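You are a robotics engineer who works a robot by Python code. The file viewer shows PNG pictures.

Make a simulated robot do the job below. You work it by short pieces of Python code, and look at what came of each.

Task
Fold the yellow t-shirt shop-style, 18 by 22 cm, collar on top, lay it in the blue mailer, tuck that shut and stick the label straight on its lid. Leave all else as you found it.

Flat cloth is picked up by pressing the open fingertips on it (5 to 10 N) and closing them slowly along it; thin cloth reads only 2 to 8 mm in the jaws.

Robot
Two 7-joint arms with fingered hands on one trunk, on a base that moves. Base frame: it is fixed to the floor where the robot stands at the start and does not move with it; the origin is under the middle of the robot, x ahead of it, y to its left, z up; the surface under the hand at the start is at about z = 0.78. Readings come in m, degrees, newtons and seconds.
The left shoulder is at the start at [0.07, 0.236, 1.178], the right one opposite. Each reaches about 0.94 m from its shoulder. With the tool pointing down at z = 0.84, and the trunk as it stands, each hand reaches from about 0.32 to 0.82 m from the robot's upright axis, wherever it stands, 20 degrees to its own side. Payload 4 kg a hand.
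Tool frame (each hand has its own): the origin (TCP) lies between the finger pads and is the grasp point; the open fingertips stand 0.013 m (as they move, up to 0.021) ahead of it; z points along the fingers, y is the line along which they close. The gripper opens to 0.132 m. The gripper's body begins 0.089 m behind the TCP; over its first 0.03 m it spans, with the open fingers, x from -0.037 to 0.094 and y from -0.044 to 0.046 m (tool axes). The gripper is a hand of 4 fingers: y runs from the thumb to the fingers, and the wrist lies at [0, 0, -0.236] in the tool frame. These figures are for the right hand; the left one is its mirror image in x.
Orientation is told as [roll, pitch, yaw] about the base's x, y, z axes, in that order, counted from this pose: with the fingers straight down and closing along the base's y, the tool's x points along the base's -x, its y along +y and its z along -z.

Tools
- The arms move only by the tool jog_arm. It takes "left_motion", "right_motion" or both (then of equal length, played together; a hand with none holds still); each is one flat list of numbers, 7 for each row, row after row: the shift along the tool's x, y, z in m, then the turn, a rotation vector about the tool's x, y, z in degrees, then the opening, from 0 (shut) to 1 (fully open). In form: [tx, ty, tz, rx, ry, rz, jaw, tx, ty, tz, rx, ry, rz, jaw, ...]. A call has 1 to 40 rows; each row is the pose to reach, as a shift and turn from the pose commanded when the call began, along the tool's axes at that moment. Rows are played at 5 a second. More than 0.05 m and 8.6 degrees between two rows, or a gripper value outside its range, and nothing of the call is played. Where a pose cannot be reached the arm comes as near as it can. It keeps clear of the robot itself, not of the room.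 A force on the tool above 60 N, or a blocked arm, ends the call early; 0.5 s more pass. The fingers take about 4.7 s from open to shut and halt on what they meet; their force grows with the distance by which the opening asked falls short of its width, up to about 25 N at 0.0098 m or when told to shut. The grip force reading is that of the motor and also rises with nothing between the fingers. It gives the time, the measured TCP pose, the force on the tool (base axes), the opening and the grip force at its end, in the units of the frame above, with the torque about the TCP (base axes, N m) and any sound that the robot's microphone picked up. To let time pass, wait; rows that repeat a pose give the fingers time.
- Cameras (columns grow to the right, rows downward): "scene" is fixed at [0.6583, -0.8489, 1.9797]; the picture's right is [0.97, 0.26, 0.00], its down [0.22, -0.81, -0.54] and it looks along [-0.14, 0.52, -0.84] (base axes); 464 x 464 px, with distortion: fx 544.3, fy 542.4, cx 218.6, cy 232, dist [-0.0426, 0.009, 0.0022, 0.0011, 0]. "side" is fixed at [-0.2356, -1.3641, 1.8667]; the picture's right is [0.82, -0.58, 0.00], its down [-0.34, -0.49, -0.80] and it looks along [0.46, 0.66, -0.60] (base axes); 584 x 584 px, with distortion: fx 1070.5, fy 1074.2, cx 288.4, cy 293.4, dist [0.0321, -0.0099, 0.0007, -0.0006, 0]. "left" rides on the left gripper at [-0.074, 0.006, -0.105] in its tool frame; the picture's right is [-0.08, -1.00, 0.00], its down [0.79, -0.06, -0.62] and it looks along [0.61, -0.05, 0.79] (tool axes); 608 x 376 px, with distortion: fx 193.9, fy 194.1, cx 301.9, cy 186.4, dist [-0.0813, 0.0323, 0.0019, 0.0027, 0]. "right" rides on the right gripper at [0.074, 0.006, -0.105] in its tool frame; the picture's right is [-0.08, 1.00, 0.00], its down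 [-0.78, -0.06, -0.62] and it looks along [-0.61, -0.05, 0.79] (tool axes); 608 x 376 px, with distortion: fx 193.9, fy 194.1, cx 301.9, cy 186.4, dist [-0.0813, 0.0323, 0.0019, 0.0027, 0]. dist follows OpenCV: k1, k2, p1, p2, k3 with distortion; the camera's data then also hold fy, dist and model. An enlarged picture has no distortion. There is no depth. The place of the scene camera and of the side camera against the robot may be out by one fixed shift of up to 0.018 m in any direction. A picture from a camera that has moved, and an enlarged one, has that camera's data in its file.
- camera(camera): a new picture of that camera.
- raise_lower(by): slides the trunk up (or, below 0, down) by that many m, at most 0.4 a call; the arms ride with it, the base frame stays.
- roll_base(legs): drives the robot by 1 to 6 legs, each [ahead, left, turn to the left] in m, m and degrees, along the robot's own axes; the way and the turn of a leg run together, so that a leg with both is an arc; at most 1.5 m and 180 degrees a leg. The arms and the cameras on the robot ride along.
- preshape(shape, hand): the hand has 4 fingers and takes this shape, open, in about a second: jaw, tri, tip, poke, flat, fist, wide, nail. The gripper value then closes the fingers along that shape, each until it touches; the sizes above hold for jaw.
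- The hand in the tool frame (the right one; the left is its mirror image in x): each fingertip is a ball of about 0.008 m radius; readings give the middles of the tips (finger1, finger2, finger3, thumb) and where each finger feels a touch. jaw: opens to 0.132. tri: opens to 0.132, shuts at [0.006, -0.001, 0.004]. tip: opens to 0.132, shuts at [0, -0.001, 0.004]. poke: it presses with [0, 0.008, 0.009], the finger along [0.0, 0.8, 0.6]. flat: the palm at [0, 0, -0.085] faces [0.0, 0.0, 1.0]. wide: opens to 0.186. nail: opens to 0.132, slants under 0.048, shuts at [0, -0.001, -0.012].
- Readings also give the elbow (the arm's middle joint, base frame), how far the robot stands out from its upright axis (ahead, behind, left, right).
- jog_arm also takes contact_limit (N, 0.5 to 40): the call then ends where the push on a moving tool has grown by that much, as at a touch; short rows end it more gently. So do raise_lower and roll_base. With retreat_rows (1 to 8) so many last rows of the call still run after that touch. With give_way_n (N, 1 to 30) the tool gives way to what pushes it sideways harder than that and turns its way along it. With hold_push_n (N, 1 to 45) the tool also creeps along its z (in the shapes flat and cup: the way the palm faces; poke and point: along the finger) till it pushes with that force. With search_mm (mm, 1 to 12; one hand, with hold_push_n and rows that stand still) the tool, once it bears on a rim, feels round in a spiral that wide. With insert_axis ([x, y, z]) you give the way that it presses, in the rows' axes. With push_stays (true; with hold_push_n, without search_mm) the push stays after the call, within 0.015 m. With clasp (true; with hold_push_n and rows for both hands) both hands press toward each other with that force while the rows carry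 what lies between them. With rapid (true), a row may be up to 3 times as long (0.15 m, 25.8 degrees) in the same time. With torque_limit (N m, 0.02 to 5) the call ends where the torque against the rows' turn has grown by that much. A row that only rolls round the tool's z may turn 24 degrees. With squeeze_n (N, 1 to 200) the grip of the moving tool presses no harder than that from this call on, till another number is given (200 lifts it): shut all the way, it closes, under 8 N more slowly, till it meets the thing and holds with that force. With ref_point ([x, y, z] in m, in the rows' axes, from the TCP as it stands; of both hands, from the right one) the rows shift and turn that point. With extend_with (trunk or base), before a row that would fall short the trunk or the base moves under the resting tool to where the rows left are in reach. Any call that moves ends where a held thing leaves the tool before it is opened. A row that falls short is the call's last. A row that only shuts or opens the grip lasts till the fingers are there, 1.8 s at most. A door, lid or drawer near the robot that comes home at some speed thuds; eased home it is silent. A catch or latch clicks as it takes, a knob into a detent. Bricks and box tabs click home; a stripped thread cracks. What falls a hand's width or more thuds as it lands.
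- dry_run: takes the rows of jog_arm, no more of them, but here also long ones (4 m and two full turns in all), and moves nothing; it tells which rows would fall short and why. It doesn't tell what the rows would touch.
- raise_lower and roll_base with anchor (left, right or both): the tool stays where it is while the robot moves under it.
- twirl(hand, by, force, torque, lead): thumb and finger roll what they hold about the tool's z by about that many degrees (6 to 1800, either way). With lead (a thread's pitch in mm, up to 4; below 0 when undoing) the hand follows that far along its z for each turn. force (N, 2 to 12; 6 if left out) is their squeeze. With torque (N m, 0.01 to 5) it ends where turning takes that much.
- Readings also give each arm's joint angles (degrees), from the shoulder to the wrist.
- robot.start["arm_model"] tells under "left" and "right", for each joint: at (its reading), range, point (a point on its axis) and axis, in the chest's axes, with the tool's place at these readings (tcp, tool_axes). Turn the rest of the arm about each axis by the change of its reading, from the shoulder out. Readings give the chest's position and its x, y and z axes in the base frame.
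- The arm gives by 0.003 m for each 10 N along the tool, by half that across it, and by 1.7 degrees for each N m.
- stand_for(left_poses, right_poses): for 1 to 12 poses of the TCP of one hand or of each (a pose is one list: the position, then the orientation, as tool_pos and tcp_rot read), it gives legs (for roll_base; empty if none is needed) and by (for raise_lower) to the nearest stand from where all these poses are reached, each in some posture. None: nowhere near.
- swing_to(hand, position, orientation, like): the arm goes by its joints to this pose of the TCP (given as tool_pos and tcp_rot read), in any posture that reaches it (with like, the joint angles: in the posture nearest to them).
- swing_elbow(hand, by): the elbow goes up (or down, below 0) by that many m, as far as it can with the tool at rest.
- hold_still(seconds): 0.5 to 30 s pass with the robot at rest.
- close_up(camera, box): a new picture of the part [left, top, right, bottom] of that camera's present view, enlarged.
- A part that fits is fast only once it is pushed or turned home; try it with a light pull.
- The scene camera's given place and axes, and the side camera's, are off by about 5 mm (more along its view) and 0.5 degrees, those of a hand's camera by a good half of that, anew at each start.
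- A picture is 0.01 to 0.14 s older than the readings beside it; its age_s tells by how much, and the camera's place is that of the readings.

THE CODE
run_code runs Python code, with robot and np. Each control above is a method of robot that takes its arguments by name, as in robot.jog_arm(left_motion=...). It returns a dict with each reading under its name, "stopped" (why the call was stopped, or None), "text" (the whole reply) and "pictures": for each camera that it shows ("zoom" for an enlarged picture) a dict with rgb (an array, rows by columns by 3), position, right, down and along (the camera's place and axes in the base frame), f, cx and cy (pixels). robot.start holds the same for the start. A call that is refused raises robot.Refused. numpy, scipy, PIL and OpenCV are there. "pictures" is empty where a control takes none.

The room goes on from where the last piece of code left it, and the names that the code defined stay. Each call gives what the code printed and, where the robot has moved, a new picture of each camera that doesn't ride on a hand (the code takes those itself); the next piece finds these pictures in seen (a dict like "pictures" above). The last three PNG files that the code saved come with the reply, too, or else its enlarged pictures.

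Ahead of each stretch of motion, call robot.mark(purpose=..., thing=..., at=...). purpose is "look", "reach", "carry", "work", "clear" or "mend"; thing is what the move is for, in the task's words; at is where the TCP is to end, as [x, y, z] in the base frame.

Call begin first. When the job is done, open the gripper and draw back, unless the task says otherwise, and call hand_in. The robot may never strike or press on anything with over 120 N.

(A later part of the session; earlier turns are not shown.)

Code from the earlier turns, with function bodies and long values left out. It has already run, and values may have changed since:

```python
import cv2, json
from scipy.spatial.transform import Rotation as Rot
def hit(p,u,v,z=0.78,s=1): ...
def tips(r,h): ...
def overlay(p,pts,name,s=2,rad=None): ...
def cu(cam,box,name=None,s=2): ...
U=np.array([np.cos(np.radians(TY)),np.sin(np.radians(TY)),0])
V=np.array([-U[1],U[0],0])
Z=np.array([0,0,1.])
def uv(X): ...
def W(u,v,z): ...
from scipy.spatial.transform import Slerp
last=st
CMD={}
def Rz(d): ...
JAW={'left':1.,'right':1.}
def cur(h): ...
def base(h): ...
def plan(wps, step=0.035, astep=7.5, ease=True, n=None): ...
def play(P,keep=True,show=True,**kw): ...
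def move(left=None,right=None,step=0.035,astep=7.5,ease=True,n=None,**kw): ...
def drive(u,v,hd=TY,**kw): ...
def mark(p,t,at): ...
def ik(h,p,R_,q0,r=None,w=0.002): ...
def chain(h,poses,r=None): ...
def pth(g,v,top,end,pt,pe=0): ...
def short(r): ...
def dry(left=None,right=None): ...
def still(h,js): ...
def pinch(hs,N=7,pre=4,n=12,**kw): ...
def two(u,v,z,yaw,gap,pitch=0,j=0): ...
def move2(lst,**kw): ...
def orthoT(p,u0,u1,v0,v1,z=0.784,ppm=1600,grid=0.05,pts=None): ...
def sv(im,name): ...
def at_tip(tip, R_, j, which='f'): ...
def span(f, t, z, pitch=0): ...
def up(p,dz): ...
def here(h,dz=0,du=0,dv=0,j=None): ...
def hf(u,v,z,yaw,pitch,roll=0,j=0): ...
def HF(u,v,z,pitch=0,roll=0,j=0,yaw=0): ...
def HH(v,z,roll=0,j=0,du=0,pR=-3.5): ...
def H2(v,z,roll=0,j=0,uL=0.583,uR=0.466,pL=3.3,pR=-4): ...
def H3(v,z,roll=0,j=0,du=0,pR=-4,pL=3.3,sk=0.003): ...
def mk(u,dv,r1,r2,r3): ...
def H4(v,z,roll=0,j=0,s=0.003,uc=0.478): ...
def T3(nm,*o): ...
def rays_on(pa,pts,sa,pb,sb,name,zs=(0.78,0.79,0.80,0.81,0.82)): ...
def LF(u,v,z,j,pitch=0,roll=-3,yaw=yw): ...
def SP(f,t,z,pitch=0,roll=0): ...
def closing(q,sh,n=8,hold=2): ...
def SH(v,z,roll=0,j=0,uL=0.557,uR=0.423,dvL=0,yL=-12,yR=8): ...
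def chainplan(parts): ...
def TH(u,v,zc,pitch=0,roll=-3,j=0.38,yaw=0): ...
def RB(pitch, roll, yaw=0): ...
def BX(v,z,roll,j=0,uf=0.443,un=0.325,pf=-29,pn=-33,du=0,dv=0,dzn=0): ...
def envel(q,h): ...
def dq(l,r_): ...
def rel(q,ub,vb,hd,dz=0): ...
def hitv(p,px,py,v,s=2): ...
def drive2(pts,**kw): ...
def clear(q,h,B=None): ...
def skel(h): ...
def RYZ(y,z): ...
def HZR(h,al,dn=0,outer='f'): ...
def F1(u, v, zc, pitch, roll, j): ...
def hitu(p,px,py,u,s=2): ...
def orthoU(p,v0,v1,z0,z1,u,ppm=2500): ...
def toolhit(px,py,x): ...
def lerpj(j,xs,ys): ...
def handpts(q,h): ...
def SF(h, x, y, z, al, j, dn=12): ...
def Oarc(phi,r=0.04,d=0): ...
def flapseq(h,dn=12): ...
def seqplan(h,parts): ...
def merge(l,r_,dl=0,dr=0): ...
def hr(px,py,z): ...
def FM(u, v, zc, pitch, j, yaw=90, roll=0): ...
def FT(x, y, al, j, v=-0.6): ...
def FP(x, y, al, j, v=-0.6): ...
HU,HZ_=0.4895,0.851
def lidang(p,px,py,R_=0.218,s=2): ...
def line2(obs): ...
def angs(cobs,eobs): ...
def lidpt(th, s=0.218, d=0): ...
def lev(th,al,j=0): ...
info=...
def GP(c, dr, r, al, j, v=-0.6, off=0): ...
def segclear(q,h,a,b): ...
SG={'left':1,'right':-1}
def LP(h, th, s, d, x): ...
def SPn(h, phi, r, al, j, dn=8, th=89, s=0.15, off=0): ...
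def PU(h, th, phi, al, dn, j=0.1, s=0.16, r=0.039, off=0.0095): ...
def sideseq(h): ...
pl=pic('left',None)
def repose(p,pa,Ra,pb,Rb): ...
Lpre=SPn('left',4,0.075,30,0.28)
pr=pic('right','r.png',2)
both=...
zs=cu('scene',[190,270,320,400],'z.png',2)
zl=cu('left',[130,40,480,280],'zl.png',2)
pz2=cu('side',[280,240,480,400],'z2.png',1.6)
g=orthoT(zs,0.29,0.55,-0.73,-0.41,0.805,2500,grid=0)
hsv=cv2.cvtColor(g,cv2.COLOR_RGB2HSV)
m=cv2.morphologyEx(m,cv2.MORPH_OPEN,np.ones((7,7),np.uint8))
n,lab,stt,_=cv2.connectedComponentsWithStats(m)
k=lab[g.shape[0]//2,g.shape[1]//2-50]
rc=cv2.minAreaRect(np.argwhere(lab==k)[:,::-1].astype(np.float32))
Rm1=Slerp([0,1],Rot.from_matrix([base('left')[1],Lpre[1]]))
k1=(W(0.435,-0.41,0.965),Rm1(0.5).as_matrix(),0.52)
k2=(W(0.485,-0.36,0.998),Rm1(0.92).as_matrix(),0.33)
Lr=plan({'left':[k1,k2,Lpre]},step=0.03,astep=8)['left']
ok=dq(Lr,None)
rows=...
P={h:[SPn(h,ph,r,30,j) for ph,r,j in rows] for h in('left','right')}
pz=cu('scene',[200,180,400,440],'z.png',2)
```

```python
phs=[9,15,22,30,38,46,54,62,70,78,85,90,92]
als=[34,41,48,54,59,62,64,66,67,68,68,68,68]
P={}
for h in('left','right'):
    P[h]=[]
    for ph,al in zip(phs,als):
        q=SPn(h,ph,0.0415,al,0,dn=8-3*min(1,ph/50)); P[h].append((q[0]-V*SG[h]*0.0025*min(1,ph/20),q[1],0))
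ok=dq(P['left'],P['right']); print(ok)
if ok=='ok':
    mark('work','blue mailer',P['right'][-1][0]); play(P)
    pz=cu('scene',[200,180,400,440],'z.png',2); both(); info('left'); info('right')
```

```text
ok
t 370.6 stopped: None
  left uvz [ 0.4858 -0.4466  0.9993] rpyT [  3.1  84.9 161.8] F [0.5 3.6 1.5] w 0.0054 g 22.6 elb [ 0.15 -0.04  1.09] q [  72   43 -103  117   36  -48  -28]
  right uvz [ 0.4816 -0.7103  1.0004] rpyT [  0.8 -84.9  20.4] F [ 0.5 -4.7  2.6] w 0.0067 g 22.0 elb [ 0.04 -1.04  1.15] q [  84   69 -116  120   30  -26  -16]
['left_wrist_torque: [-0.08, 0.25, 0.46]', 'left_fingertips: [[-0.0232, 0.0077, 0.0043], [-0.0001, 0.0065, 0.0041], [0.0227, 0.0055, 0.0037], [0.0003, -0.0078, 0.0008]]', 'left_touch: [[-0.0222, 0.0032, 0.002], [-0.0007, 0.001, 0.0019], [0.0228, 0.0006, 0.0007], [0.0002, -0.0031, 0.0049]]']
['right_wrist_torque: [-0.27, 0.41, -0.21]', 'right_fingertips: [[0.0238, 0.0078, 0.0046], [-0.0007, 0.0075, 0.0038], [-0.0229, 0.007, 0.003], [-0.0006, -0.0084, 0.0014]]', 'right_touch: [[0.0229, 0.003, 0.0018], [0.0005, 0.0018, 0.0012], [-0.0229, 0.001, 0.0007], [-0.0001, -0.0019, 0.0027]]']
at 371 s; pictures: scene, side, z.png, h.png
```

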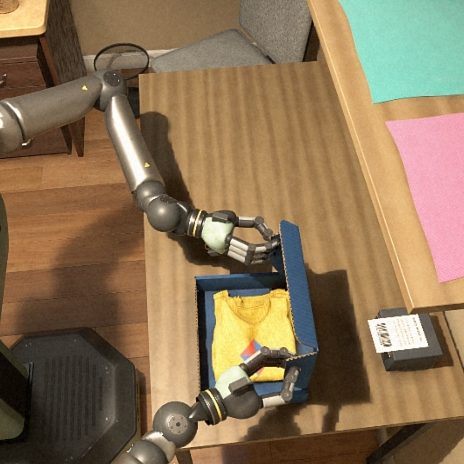

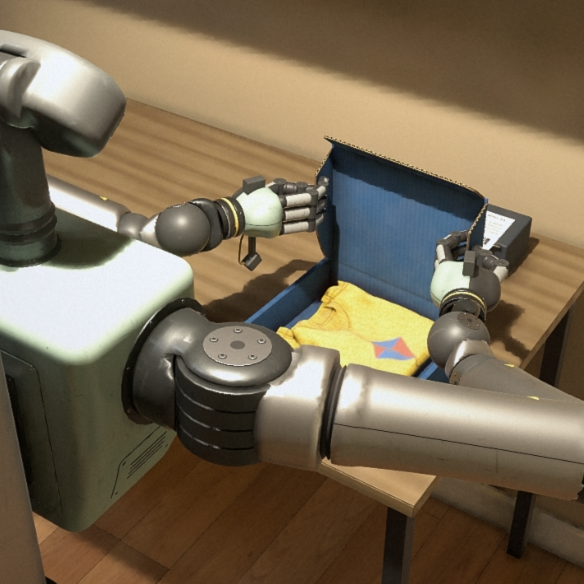

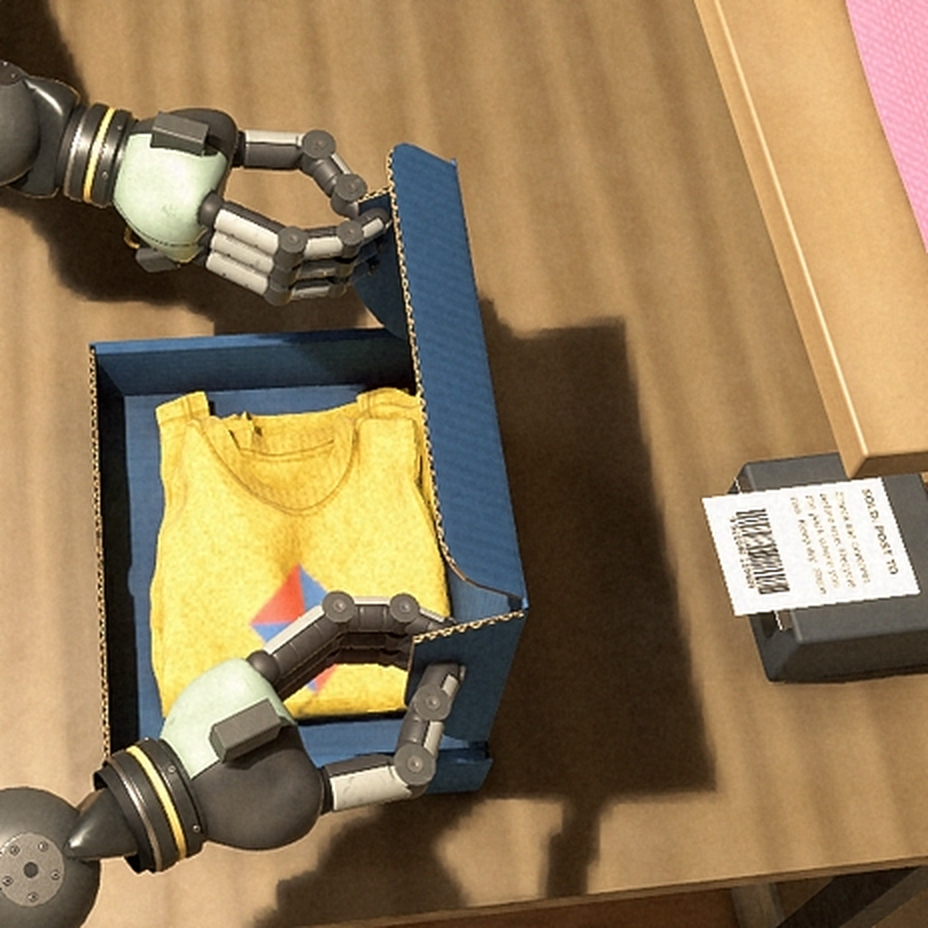

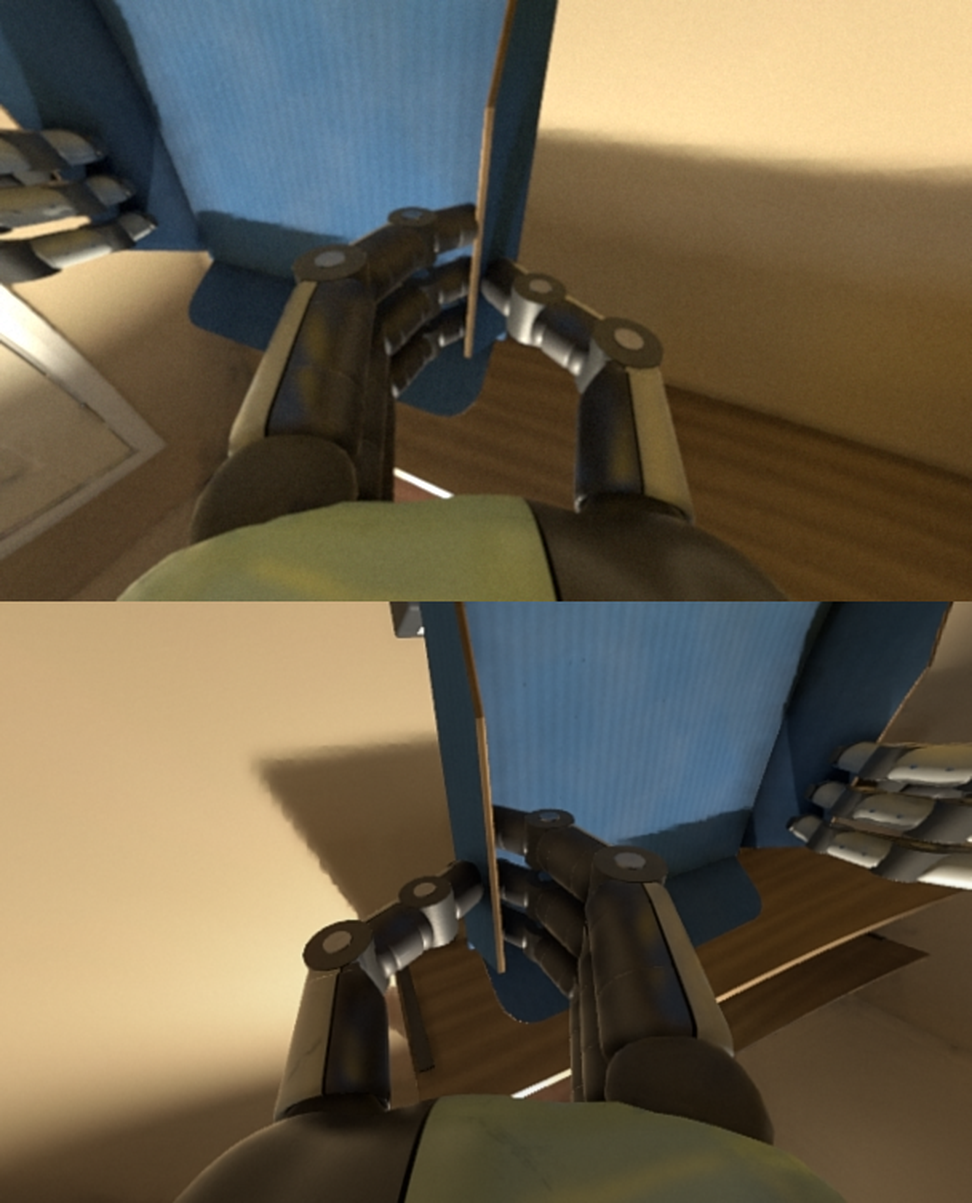

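```python
pz2=cu('side',[230,110,530,410],'z2.png',1.6)
print('front left top',uv(hit(pz,91,343,0.849,2)),'front wall',uv(hit(pz,106,750,0.849,2)),'left wall outer',uv(hit(pz,380,329,0.849,2)),'back right top',uv(hit(pz,493,760,0.849,2)))
print('crease R',uv(hit(pz,527,607,1.069,2)),'crease L',uv(hit(pz,456,162,1.069,2)),'flap R',uv(hit(pz,413,639,1.043,2)),'flap L',uv(hit(pz,358,199,1.043,2)))
for h in('left','right'): print(h,[uv(t).round(4) for t in tips(last,h)])
```

```text
front left top [ 0.3213 -0.4197  0.849 ] front wall [ 0.3085 -0.6869  0.849 ] left wall outer [ 0.5118 -0.4292  0.849 ] back right top [ 0.5316 -0.716   0.849 ]
crease R [ 0.52   -0.7029  1.069 ] crease L [ 0.5327 -0.4436  1.069 ] flap R [ 0.4662 -0.7043  1.043 ] flap L [ 0.4789 -0.4462  1.043 ]
left [array([ 0.4851, -0.4547,  0.9758]), array([ 0.4873, -0.4541,  0.9989]), array([ 0.4892, -0.4537,  1.0216]), array([ 0.4894, -0.4396,  0.9995])]
right [array([ 0.4811, -0.7021,  0.9763]), array([ 0.4825, -0.7019,  1.0008]), array([ 0.4838, -0.702 ,  1.023 ]), array([ 0.486 , -0.7176,  1.0009])]
at 371 s; pictures: z2.png
```

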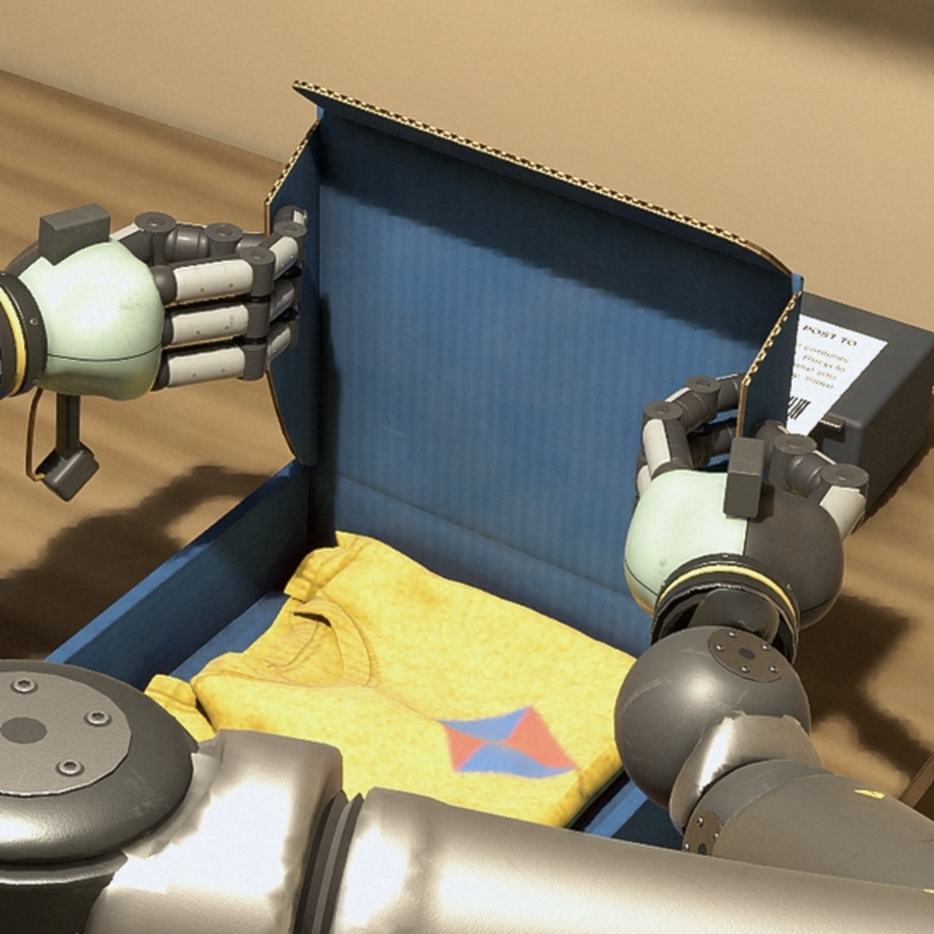

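```python
BY=-2.8; HP={'left':np.array([0.5417,-0.444-0.001]),'right':np.array([0.529,-0.7033-0.006])}
def LP(h,th,s,d,x):
    a=np.radians(th); bu=Rz(BY)@U; bv=Rz(BY)@V
    return W(*HP[h],HZ_)+bu*(-s*np.cos(a)-d*np.sin(a))+Z*(s*np.sin(a)-d*np.cos(a))+bv*SG[h]*x
def SPn(h,phi,r,al,j,dn=8,th=88,s=0.15,off=0):
    a=np.radians(phi); R_=Rz(BY)@HZR(h,al,dn,'t')
    return (LP(h,th,s,r*np.sin(a)-off*np.cos(a),r*np.cos(a)+off*np.sin(a))-R_@np.array([0,-0.001,0.004]),R_,j)
def PU(h,th,phi,al,dn,j=0.12,s=0.16,r=0.039,off=0.0095):
    a=np.radians(phi); R_=Rz(BY)@HZR(h,al,dn,'t'); sx=-0.023 if h=='right' else 0.023
    return (LP(h,th,s,r*np.sin(a)-off*np.cos(a),r*np.cos(a)+off*np.sin(a))-R_@np.array([sx,0.008+0.066*j,0.005]),R_,j)
OUT=[(0.003,0),(0.009,0.014),(0.025,0.027),(0.049,0.038),(0.069,0.046),(0.095,0.054),(0.193,0.054),(0.211,0)]
def flappts(h,th,phi):
    a=np.radians(phi); P_=[]
    for s in np.arange(0.005,0.211,0.004):
        dm=np.interp(s,*zip(*OUT))
        for r in np.arange(dm,0,-0.004): P_.append(uv(LP(h,th,s,r*np.sin(a),r*np.cos(a))))
    return np.array(P_)
def lidpts(th,pf):
    P_=[]
    for t in np.linspace(0,1,60):
        for s in np.arange(0,0.219,0.006): P_.append(uv(LP('left',th,s,0,0)*t+LP('right',th,s,0,0)*(1-t)))
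        if 0.02<t<0.98:
            for r in np.arange(0,0.058,0.004):
                s,d=0.218+r*np.cos(np.radians(pf)),r*np.sin(np.radians(pf)); P_.append(uv(LP('left',th,s,d,0)*t+LP('right',th,s,d,0)*(1-t)))
    return np.array(P_)
def gap(q,h,P_):
    C,r=handpts(q,h); D=np.linalg.norm(C[:,None]-P_[None],axis=2).min(1)-r-0.0015; return round(float(D.min()),3)
P={}
for h,p0 in(('left',95),('right',87)):
    print(uv(SPn(h,p0,0.044,68-SG[h]*-2.8,0,5)[0]),uv(base(h)[0]))
    rel_=[SPn(h,p0+(58-p0)*t,0.044,66-12*t,0.04+0.16*t,5+3*t) for t in(0.12,0.35,0.6,0.82,1)]
    sb=(dict(CMD),dict(JAW)); CMD[h]=rel_[-1][:2]; JAW[h]=0.2
    w=[PU(h,88,66,46,12,0.2,0.167,0.066,0),PU(h,88,46,34,17,0.16,0.165,0.075,0),PU(h,88,25,22,22,0.12,0.162,0.062,0),PU(h,88,44,16,26,0.12,0.16,0.04,0.018)]
    P[h]=rel_+plan({h:w},n=8,ease=False)[h]; CMD.clear(); CMD.update(sb[0]); JAW.update(sb[1])
    for ph in(40,46,52): print(h,ph,[gap(q,h,flappts(h,88,ph)) for q in P[h][4:]])
    print([gap(q,h,lidpts(88,48)) for q in P[h][4:]])
print(len(P['left']),len(P['right']),dq(P['left'],P['right']))
```

```text
[ 0.4885 -0.4459  0.9997] [ 0.4848 -0.4514  1.0006]
left 40 [-0.001, 0.004, 0.015, 0.015, 0.013, 0.008, 0.005, 0.008, 0.001]
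left 46 [0.003, 0.009, 0.013, 0.011, 0.012, 0.008, 0.009, 0.013, 0.006]
left 52 [0.008, 0.011, 0.009, 0.01, 0.013, 0.011, 0.014, 0.018, 0.011]
[0.037, 0.05, 0.058, 0.064, 0.066, 0.062, 0.055, 0.05, 0.034]
[ 0.4757 -0.7098  0.9997] [ 0.4818 -0.7076  1.0006]
right 40 [-0.001, 0.004, 0.015, 0.014, 0.013, 0.008, 0.005, 0.008, 0.001]
right 46 [0.003, 0.009, 0.013, 0.011, 0.012, 0.009, 0.01, 0.013, 0.006]
right 52 [0.008, 0.012, 0.008, 0.009, 0.012, 0.012, 0.015, 0.018, 0.011]
[0.037, 0.05, 0.058, 0.063, 0.066, 0.062, 0.056, 0.05, 0.034]
13 13 ok
at 371 s; pictures: scene, side
```

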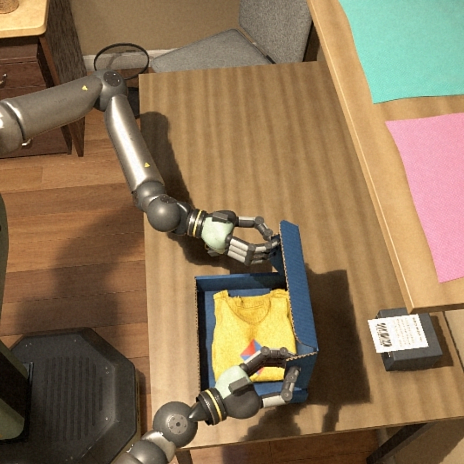

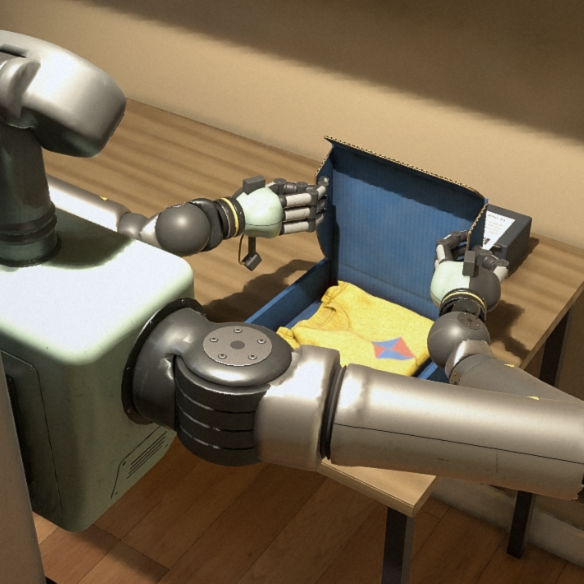

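```python
P={}
for h,p0,r0,pe in(('left',98,0.048,45),('right',90,0.039,41)):
    rel_=[SPn(h,p0+(pe+10-p0)*t,r0,66-12*t,j,5+3*t) for t,j in((0.08,0.05),(0.26,0.09),(0.48,0.13),(0.70,0.17),(0.88,0.2),(1,0.2))]
    sb=(dict(CMD),dict(JAW)); CMD[h]=rel_[-1][:2]; JAW[h]=0.2
    w=[PU(h,88,pe+19,46,12,0.2,0.167,0.068,0),PU(h,88,pe,34,17,0.16,0.165,0.077,0),PU(h,88,pe-20,22,22,0.12,0.162,0.064,0),PU(h,88,pe-2,16,26,0.12,0.16,0.04,0.018)]
    P[h]=rel_+plan({h:w},n=9,ease=False)[h]; CMD.clear(); CMD.update(sb[0]); JAW.update(sb[1])
ok=dq(P['left'],P['right']); print(ok,len(P['left']),len(P['right']))
if ok=='ok':
    mark('reach','blue mailer',P['right'][-1][0]); play(P)
    pz=cu('scene',[200,180,400,440],'z.png',2); both(); pz2=cu('side',[230,110,530,410],'z2.png',1.6); info('left'); info('right')
```

```text
ok 15 15
t 374.5 stopped: None
  left uvz [ 0.5372 -0.3841  0.9916] rpyT [ -0.   64.2 103. ] F [-1.6 -3.3  1.7] w 0.0162 g 0.0 elb [ 0.17 -0.04  1.2 ] q [  96   42 -110   72  -14   45  -15]
  right uvz [ 0.5217 -0.7696  0.9919] rpyT [  0.1 -64.1  70.9] F [-1.   2.2  0.3] w 0.0162 g 0.0 elb [ 0.11 -1.    1.21] q [ 102   56 -120   70  -11   56  -17]
['left_wrist_torque: [0.46, 0.12, 0.34]', 'left_fingertips: [[-0.0233, 0.016, 0.0056], [-0.0003, 0.0161, 0.005], [0.0229, 0.0166, 0.0049], [-0.0001, -0.0173, 0.0034]]']
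['right_wrist_torque: [-0.19, -0.12, -0.22]', 'right_fingertips: [[0.0235, 0.0162, 0.0054], [-0.0001, 0.0161, 0.005], [-0.023, 0.0156, 0.0049], [0.0, -0.0168, 0.0023]]']
at 375 s; pictures: scene, side, z.png, h.png, z2.png
```

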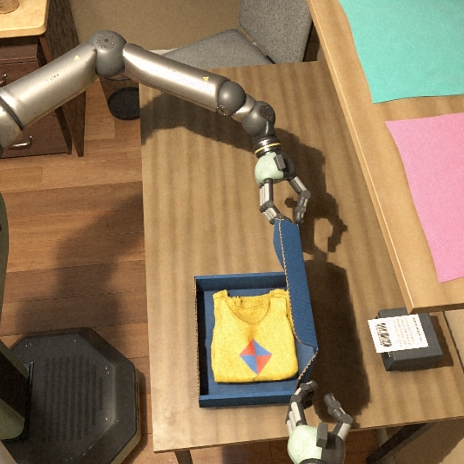

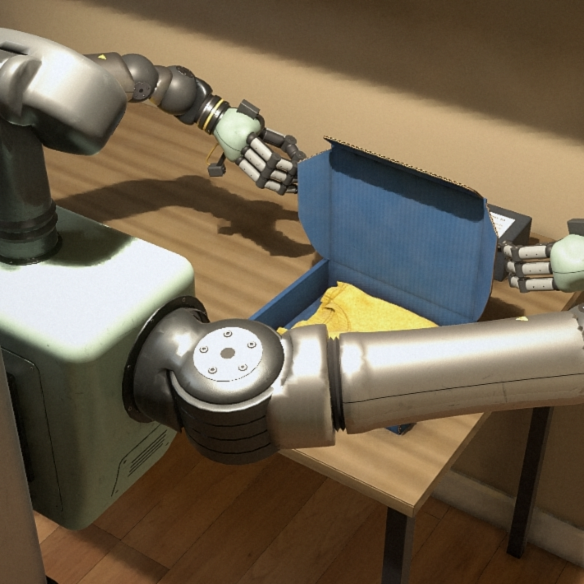

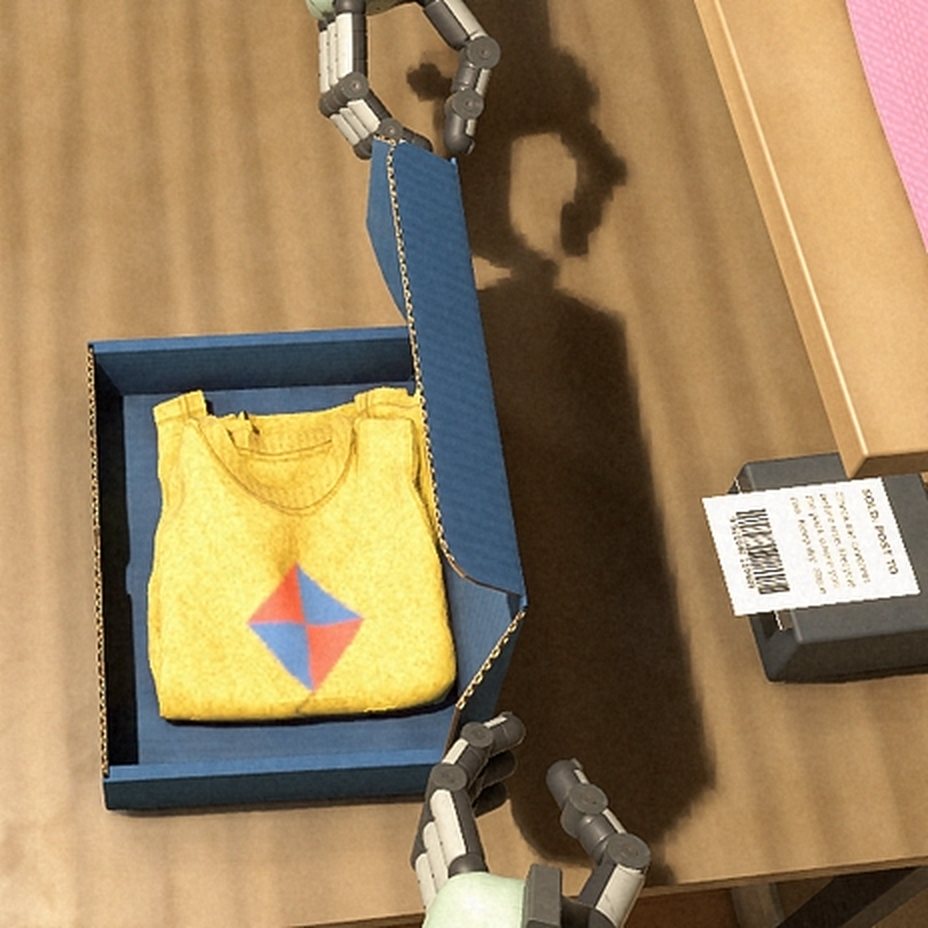

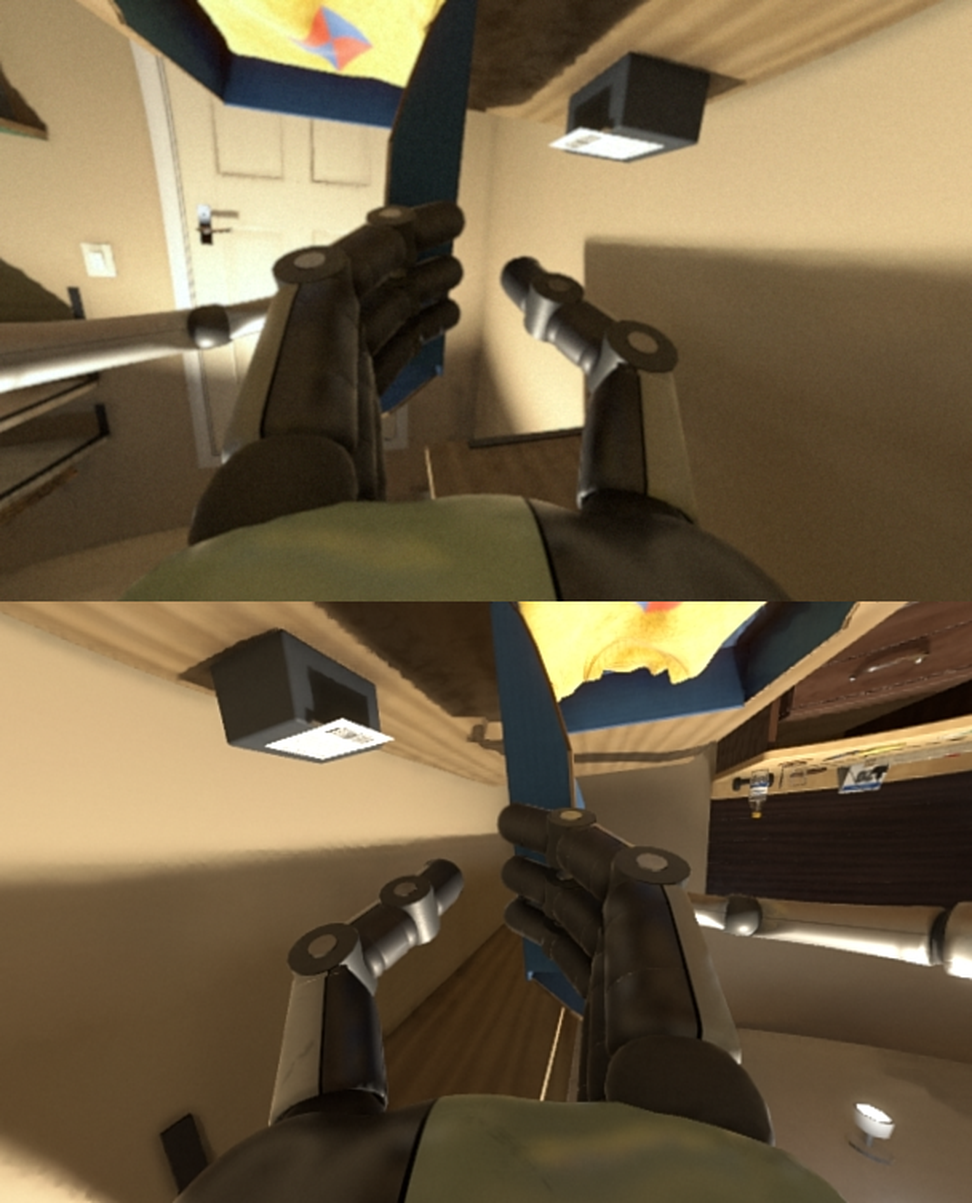

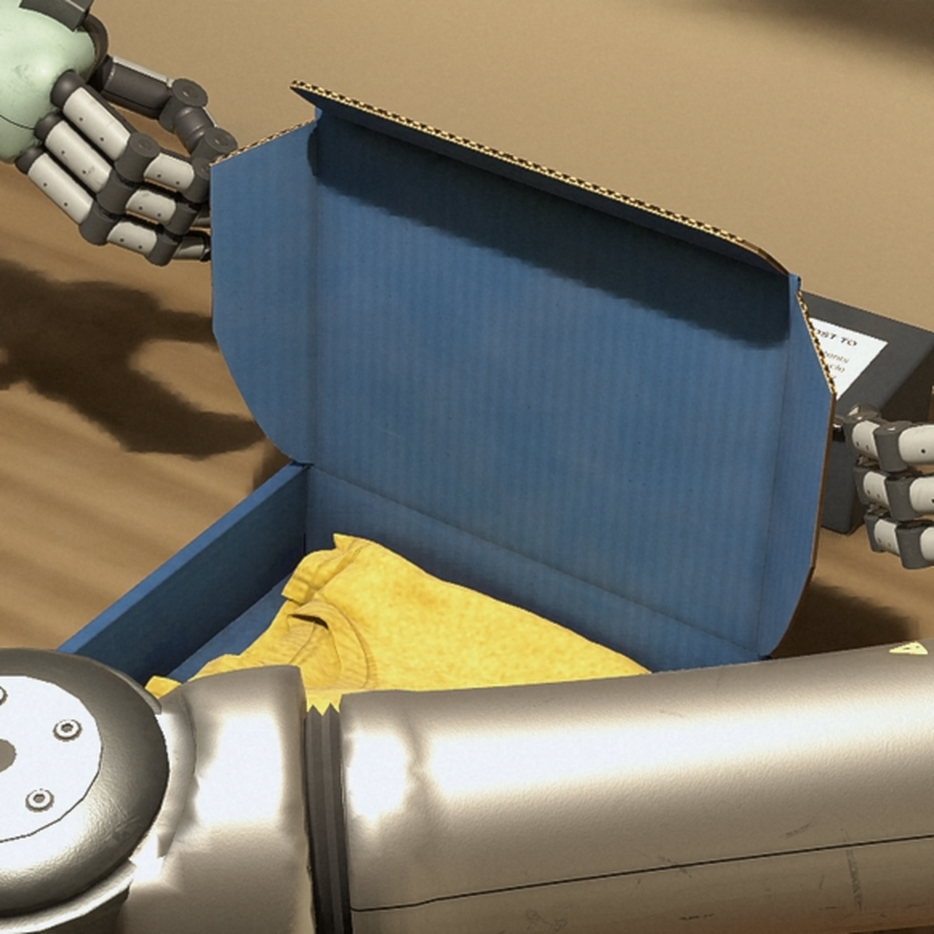

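```python
fl=uv(hit(pz,89,343,0.849,2)); fr=uv(hit(pz,103,779,0.849,2)); print(fl,fr,np.degrees(np.arctan2(fl[0]-fr[0],fl[1]-fr[1])))
T3('crease R',(pz,524,606,2),(pz2,798,277,1.6)); T3('flap R',(pz,459,708,2),(pz2,833,394,1.6)); T3('flap L',(pz,375,138,2),(pz2,211,164,1.6))
print('hinge L',uv(hit(pz2,307,465,0.851,1.6)),'hinge R',uv(hit(pz2,760,655,0.851,1.6)),'crease L',uv(hit(pz,455,160,1.069,2)))
print('right cam flap corner s=.095',hitu(pr,570,752-601.6,0.49,1.6),uv(hit(pr,570,752-601.6,0.946,1.6)),'left',uv(hit(pl,389,141,0.946,1.6)))
overlay(pz,np.vstack([tips(last,'left'),tips(last,'right')]),'z.png',2,rad=0.008)
```

```text
[ 0.32   -0.4196  0.849 ] [ 0.3054 -0.7034  0.849 ] 2.94444589976875
crease R [ 0.5189 -0.7019  1.068 ] [0.0, 0.0]
flap R [ 0.4834 -0.7395  1.0387] [0.0001, 0.0001]
flap L [ 0.4958 -0.4028  1.0394] [0.0006, 0.0006]
hinge L [ 0.5366 -0.4388  0.851 ] hinge R [ 0.5242 -0.7071  0.851 ] crease L [ 0.5324 -0.4422  1.069 ]
right cam flap corner s=.095 [ 0.49   -0.7728  0.9455] [ 0.4898 -0.7749  0.946 ] left [ 0.4994 -0.3683  0.946 ]
at 375 s; pictures: z.png
```

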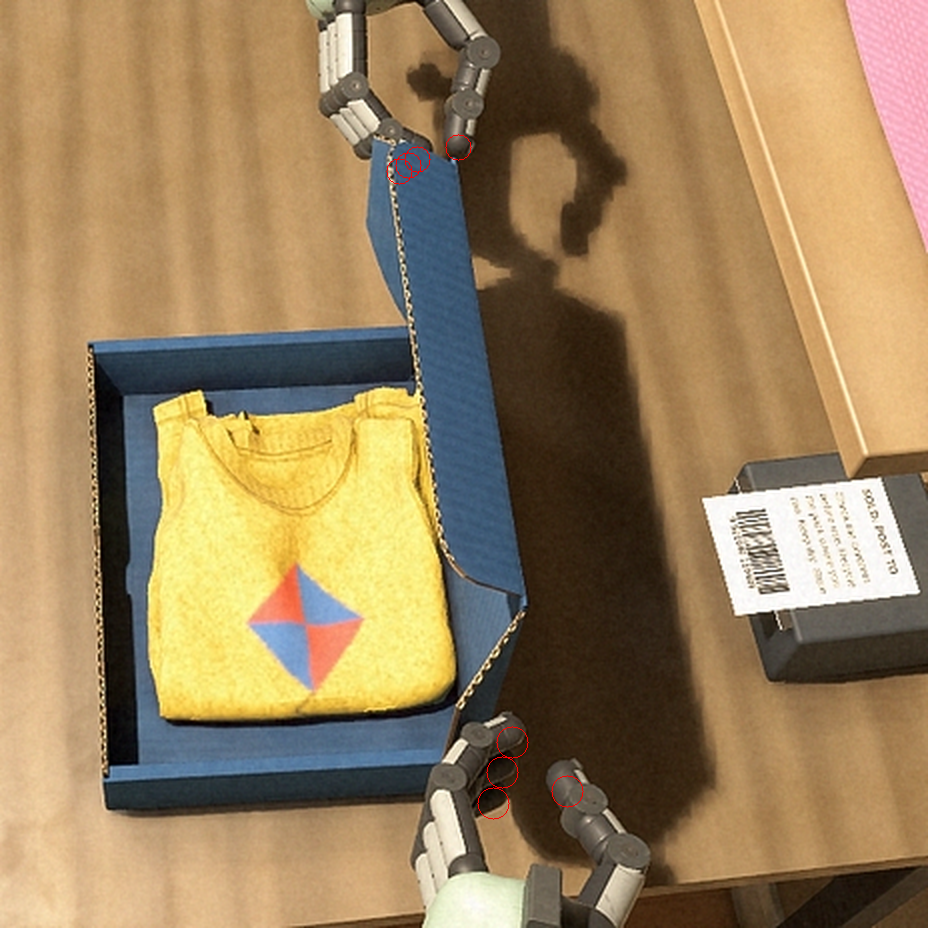

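```python
BY=-2.9; HP={'left':np.array([0.539,-0.443]),'right':np.array([0.527,-0.709])}
def wallpts(h):
    return np.array([uv(LP(h,0,s,0.002,x)) for s in np.arange(0,0.222,0.004) for x in(0.002,0.007,0.012)])
push=[(88,47,16,26),(88,54,16,27),(87.5,63,16,28),(87,72,15,29),(86,81,15,30),(84,89,14,32),(81,95,14,34),(77,99,13,36),(73,101,12,38),(70,101,12,39)]
low=[(67,101,11,40),(62,101,10,42),(56,101,9,44),(50,101,8,47),(44,100,7,49),(38,99,5,51),(32,98,4,53),(27,97,2,55),(23,96,1,56),(21,96,0,57)]
for h in('left','right'):
    Q=[PU(h,*a) for a in push+low]
    print(h,'flap',[gap(q,h,flappts(h,a[0],a[1])) for q,a in zip(Q,push+low)])
    print('wall',[gap(q,h,wallpts(h))+0.0015 for q in Q[-4:]])
Pa={h:[PU(h,*a) for a in push+low] for h in('left','right')}
ok=dq(Pa['left'],Pa['right']); print(ok)
if ok=='ok':
    P={h:Pa[h][:len(push)] for h in Pa}
    mark('work','blue mailer',Pa['right'][-1][0]); play(P)
    pz=cu('scene',[170,180,370,440],'z.png',2); both(); pz2=cu('side',[230,110,530,410],'z2.png',1.6); info('left'); info('right')
```

```text
left flap [-0.003, -0.001, 0.0, 0.0, 0.0, 0.0, 0.0, 0.0, 0.0, 0.0, 0.0, 0.0, 0.0, 0.0, 0.0, 0.0, 0.0, 0.0, 0.0, 0.0]
wall [0.030500000000000003, 0.0205, 0.0115, 0.0075]
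right flap [-0.003, -0.001, 0.0, 0.0, 0.0, 0.0, 0.0, 0.0, 0.0, 0.0, 0.0, 0.0, 0.0, 0.0, 0.0, 0.0, 0.0, 0.0, 0.0, 0.0]
wall [0.030500000000000003, 0.0205, 0.0115, 0.0075]
ok
t 377.0 stopped: None
  left uvz [ 0.4611 -0.4129  0.9733] rpyT [ 0.3 51.1 99.4] F [-1.2  2.4  2.3] w 0.0159 g 0.1 elb [ 0.15 -0.04  1.24] q [ 106   43 -117   90  -24   35  -14]
  right uvz [ 0.4465 -0.7295  0.9735] rpyT [  0.  -51.1  74.9] F [-0.3 -3.9  1.6] w 0.0159 g 0.0 elb [ 0.08 -1.01  1.24] q [ 113   60 -125   90  -29   43  -24]
['left_wrist_torque: [0.38, 0.02, 0.21]', 'left_fingertips: [[-0.0233, 0.016, 0.0056], [-0.0003, 0.0161, 0.005], [0.0231, 0.0165, 0.0062], [-0.0001, -0.0173, 0.0034]]', 'left_touch: [-, -, [0.0278, 0.0162, 0.0152], -]']
['right_wrist_torque: [-0.07, -0.11, -0.15]', 'right_fingertips: [[0.0235, 0.0162, 0.0054], [-0.0001, 0.0161, 0.005], [-0.023, 0.0156, 0.0049], [0.0, -0.0168, 0.0023]]', 'right_touch: [-, -, [-0.028, 0.015, 0.0141], -]']
at 377 s; pictures: scene, side, z.png, h.png, z2.png
```

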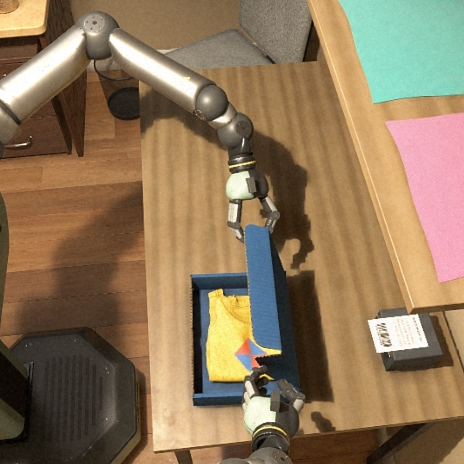

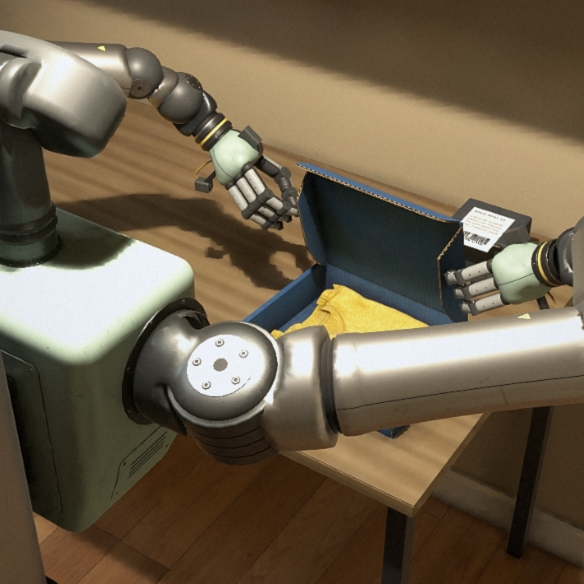

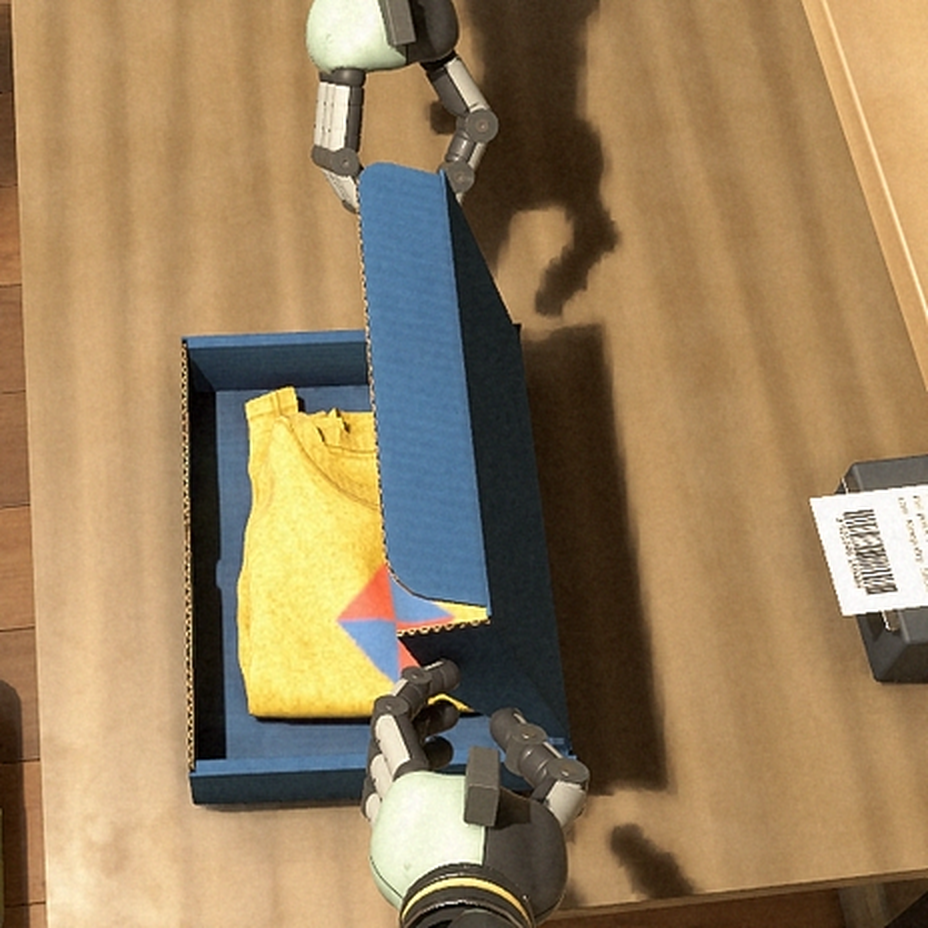

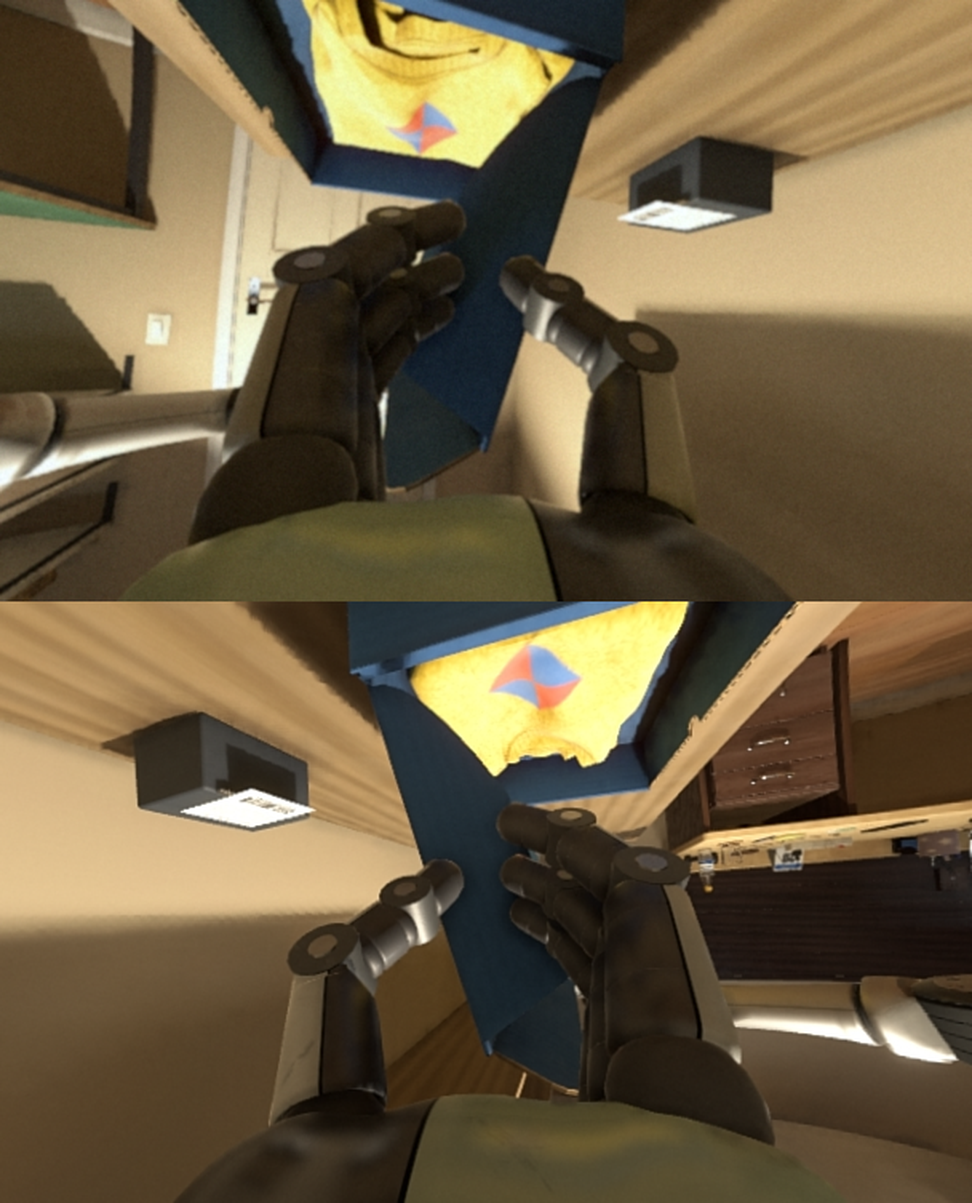

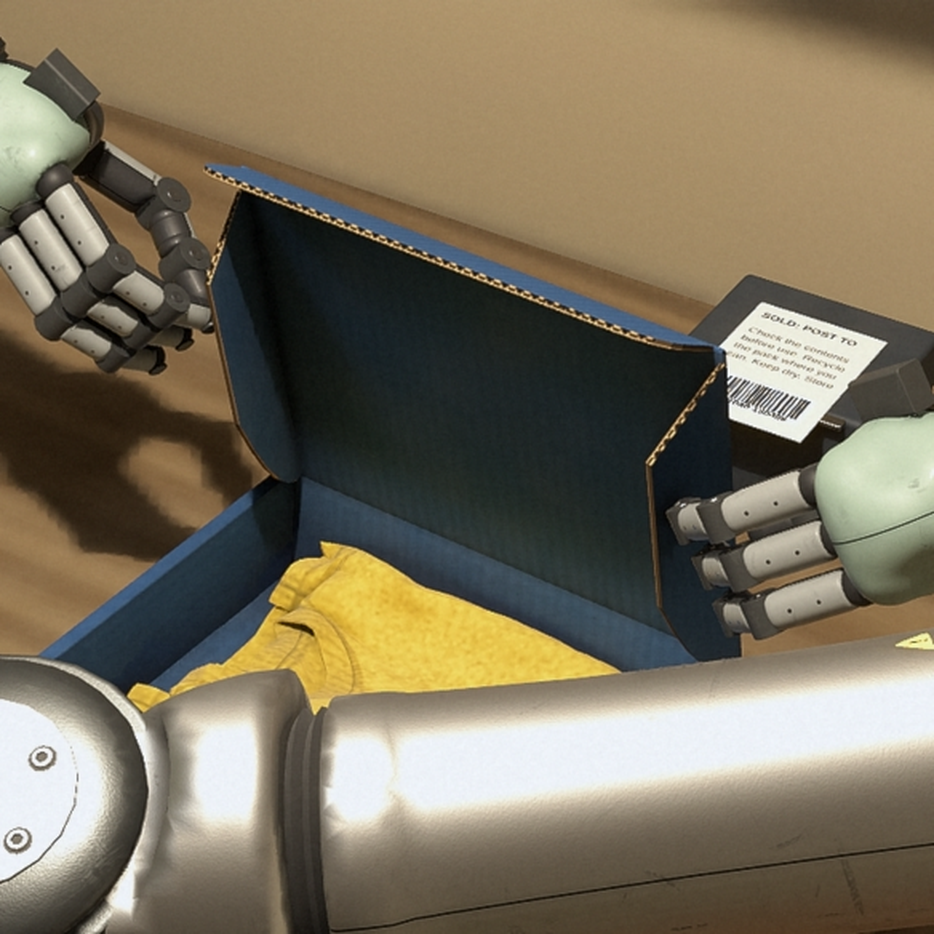

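```python
fl=uv(hit(pz,182,337,0.849,2)); fr=uv(hit(pz,190,776,0.849,2)); by=-np.degrees(np.arctan2(fl[0]-fr[0],fl[1]-fr[1])); print(fl,fr,by)
cR=T3('crease R',(pz,490,611,2),(pz2,723,351,1.6)); fR_=T3('flap R',(pz,398,632,2),(pz2,649,463,1.6)); cL=T3('crease L',(pz,443,173,2),(pz2,244,168,1.6))
bv=uv(Rz(by)@V); bu=uv(Rz(by)@U)
print('right flap inward',(fR_-cR)@bv, 'deg',np.degrees(np.arcsin(((fR_-cR)@bv-0.0)/0.054)))
zl=cu('left',[220,0,420,130],'zl.png',2); zr=cu('right',[190,0,390,130],'zr.png',2)
hz=cu('side',[290,235,350,295],'z2.png',1.4)
for h in('left','right'): t=uv(tips(last,h)[2]); c=cL if h=='left' else cR; print(h,t,'outward of crease',SG[h]*((t+np.array([0,0.006 if h=='right' else 0.001,0])-c)@bv))
```

```text
[ 0.3112 -0.4142  0.849 ] [ 0.2941 -0.7003  0.849 ] -3.4289143158065047
crease R [ 0.4507 -0.6973  1.0642] [0.0014, 0.0014]
flap R [ 0.4082 -0.6884  1.025 ] [0.0002, 0.0002]
crease L [ 0.4654 -0.4407  1.0642] [0.0002, 0.0002]
right flap inward 0.006374021627859914 deg 6.778851024144294
left [ 0.4479 -0.4346  0.9874] outward of crease 0.006122482361640935
right [ 0.4362 -0.7078  0.9883] outward of crease 0.005352642688822125
at 377 s; pictures: zl.png, zr.png, z2.png
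```

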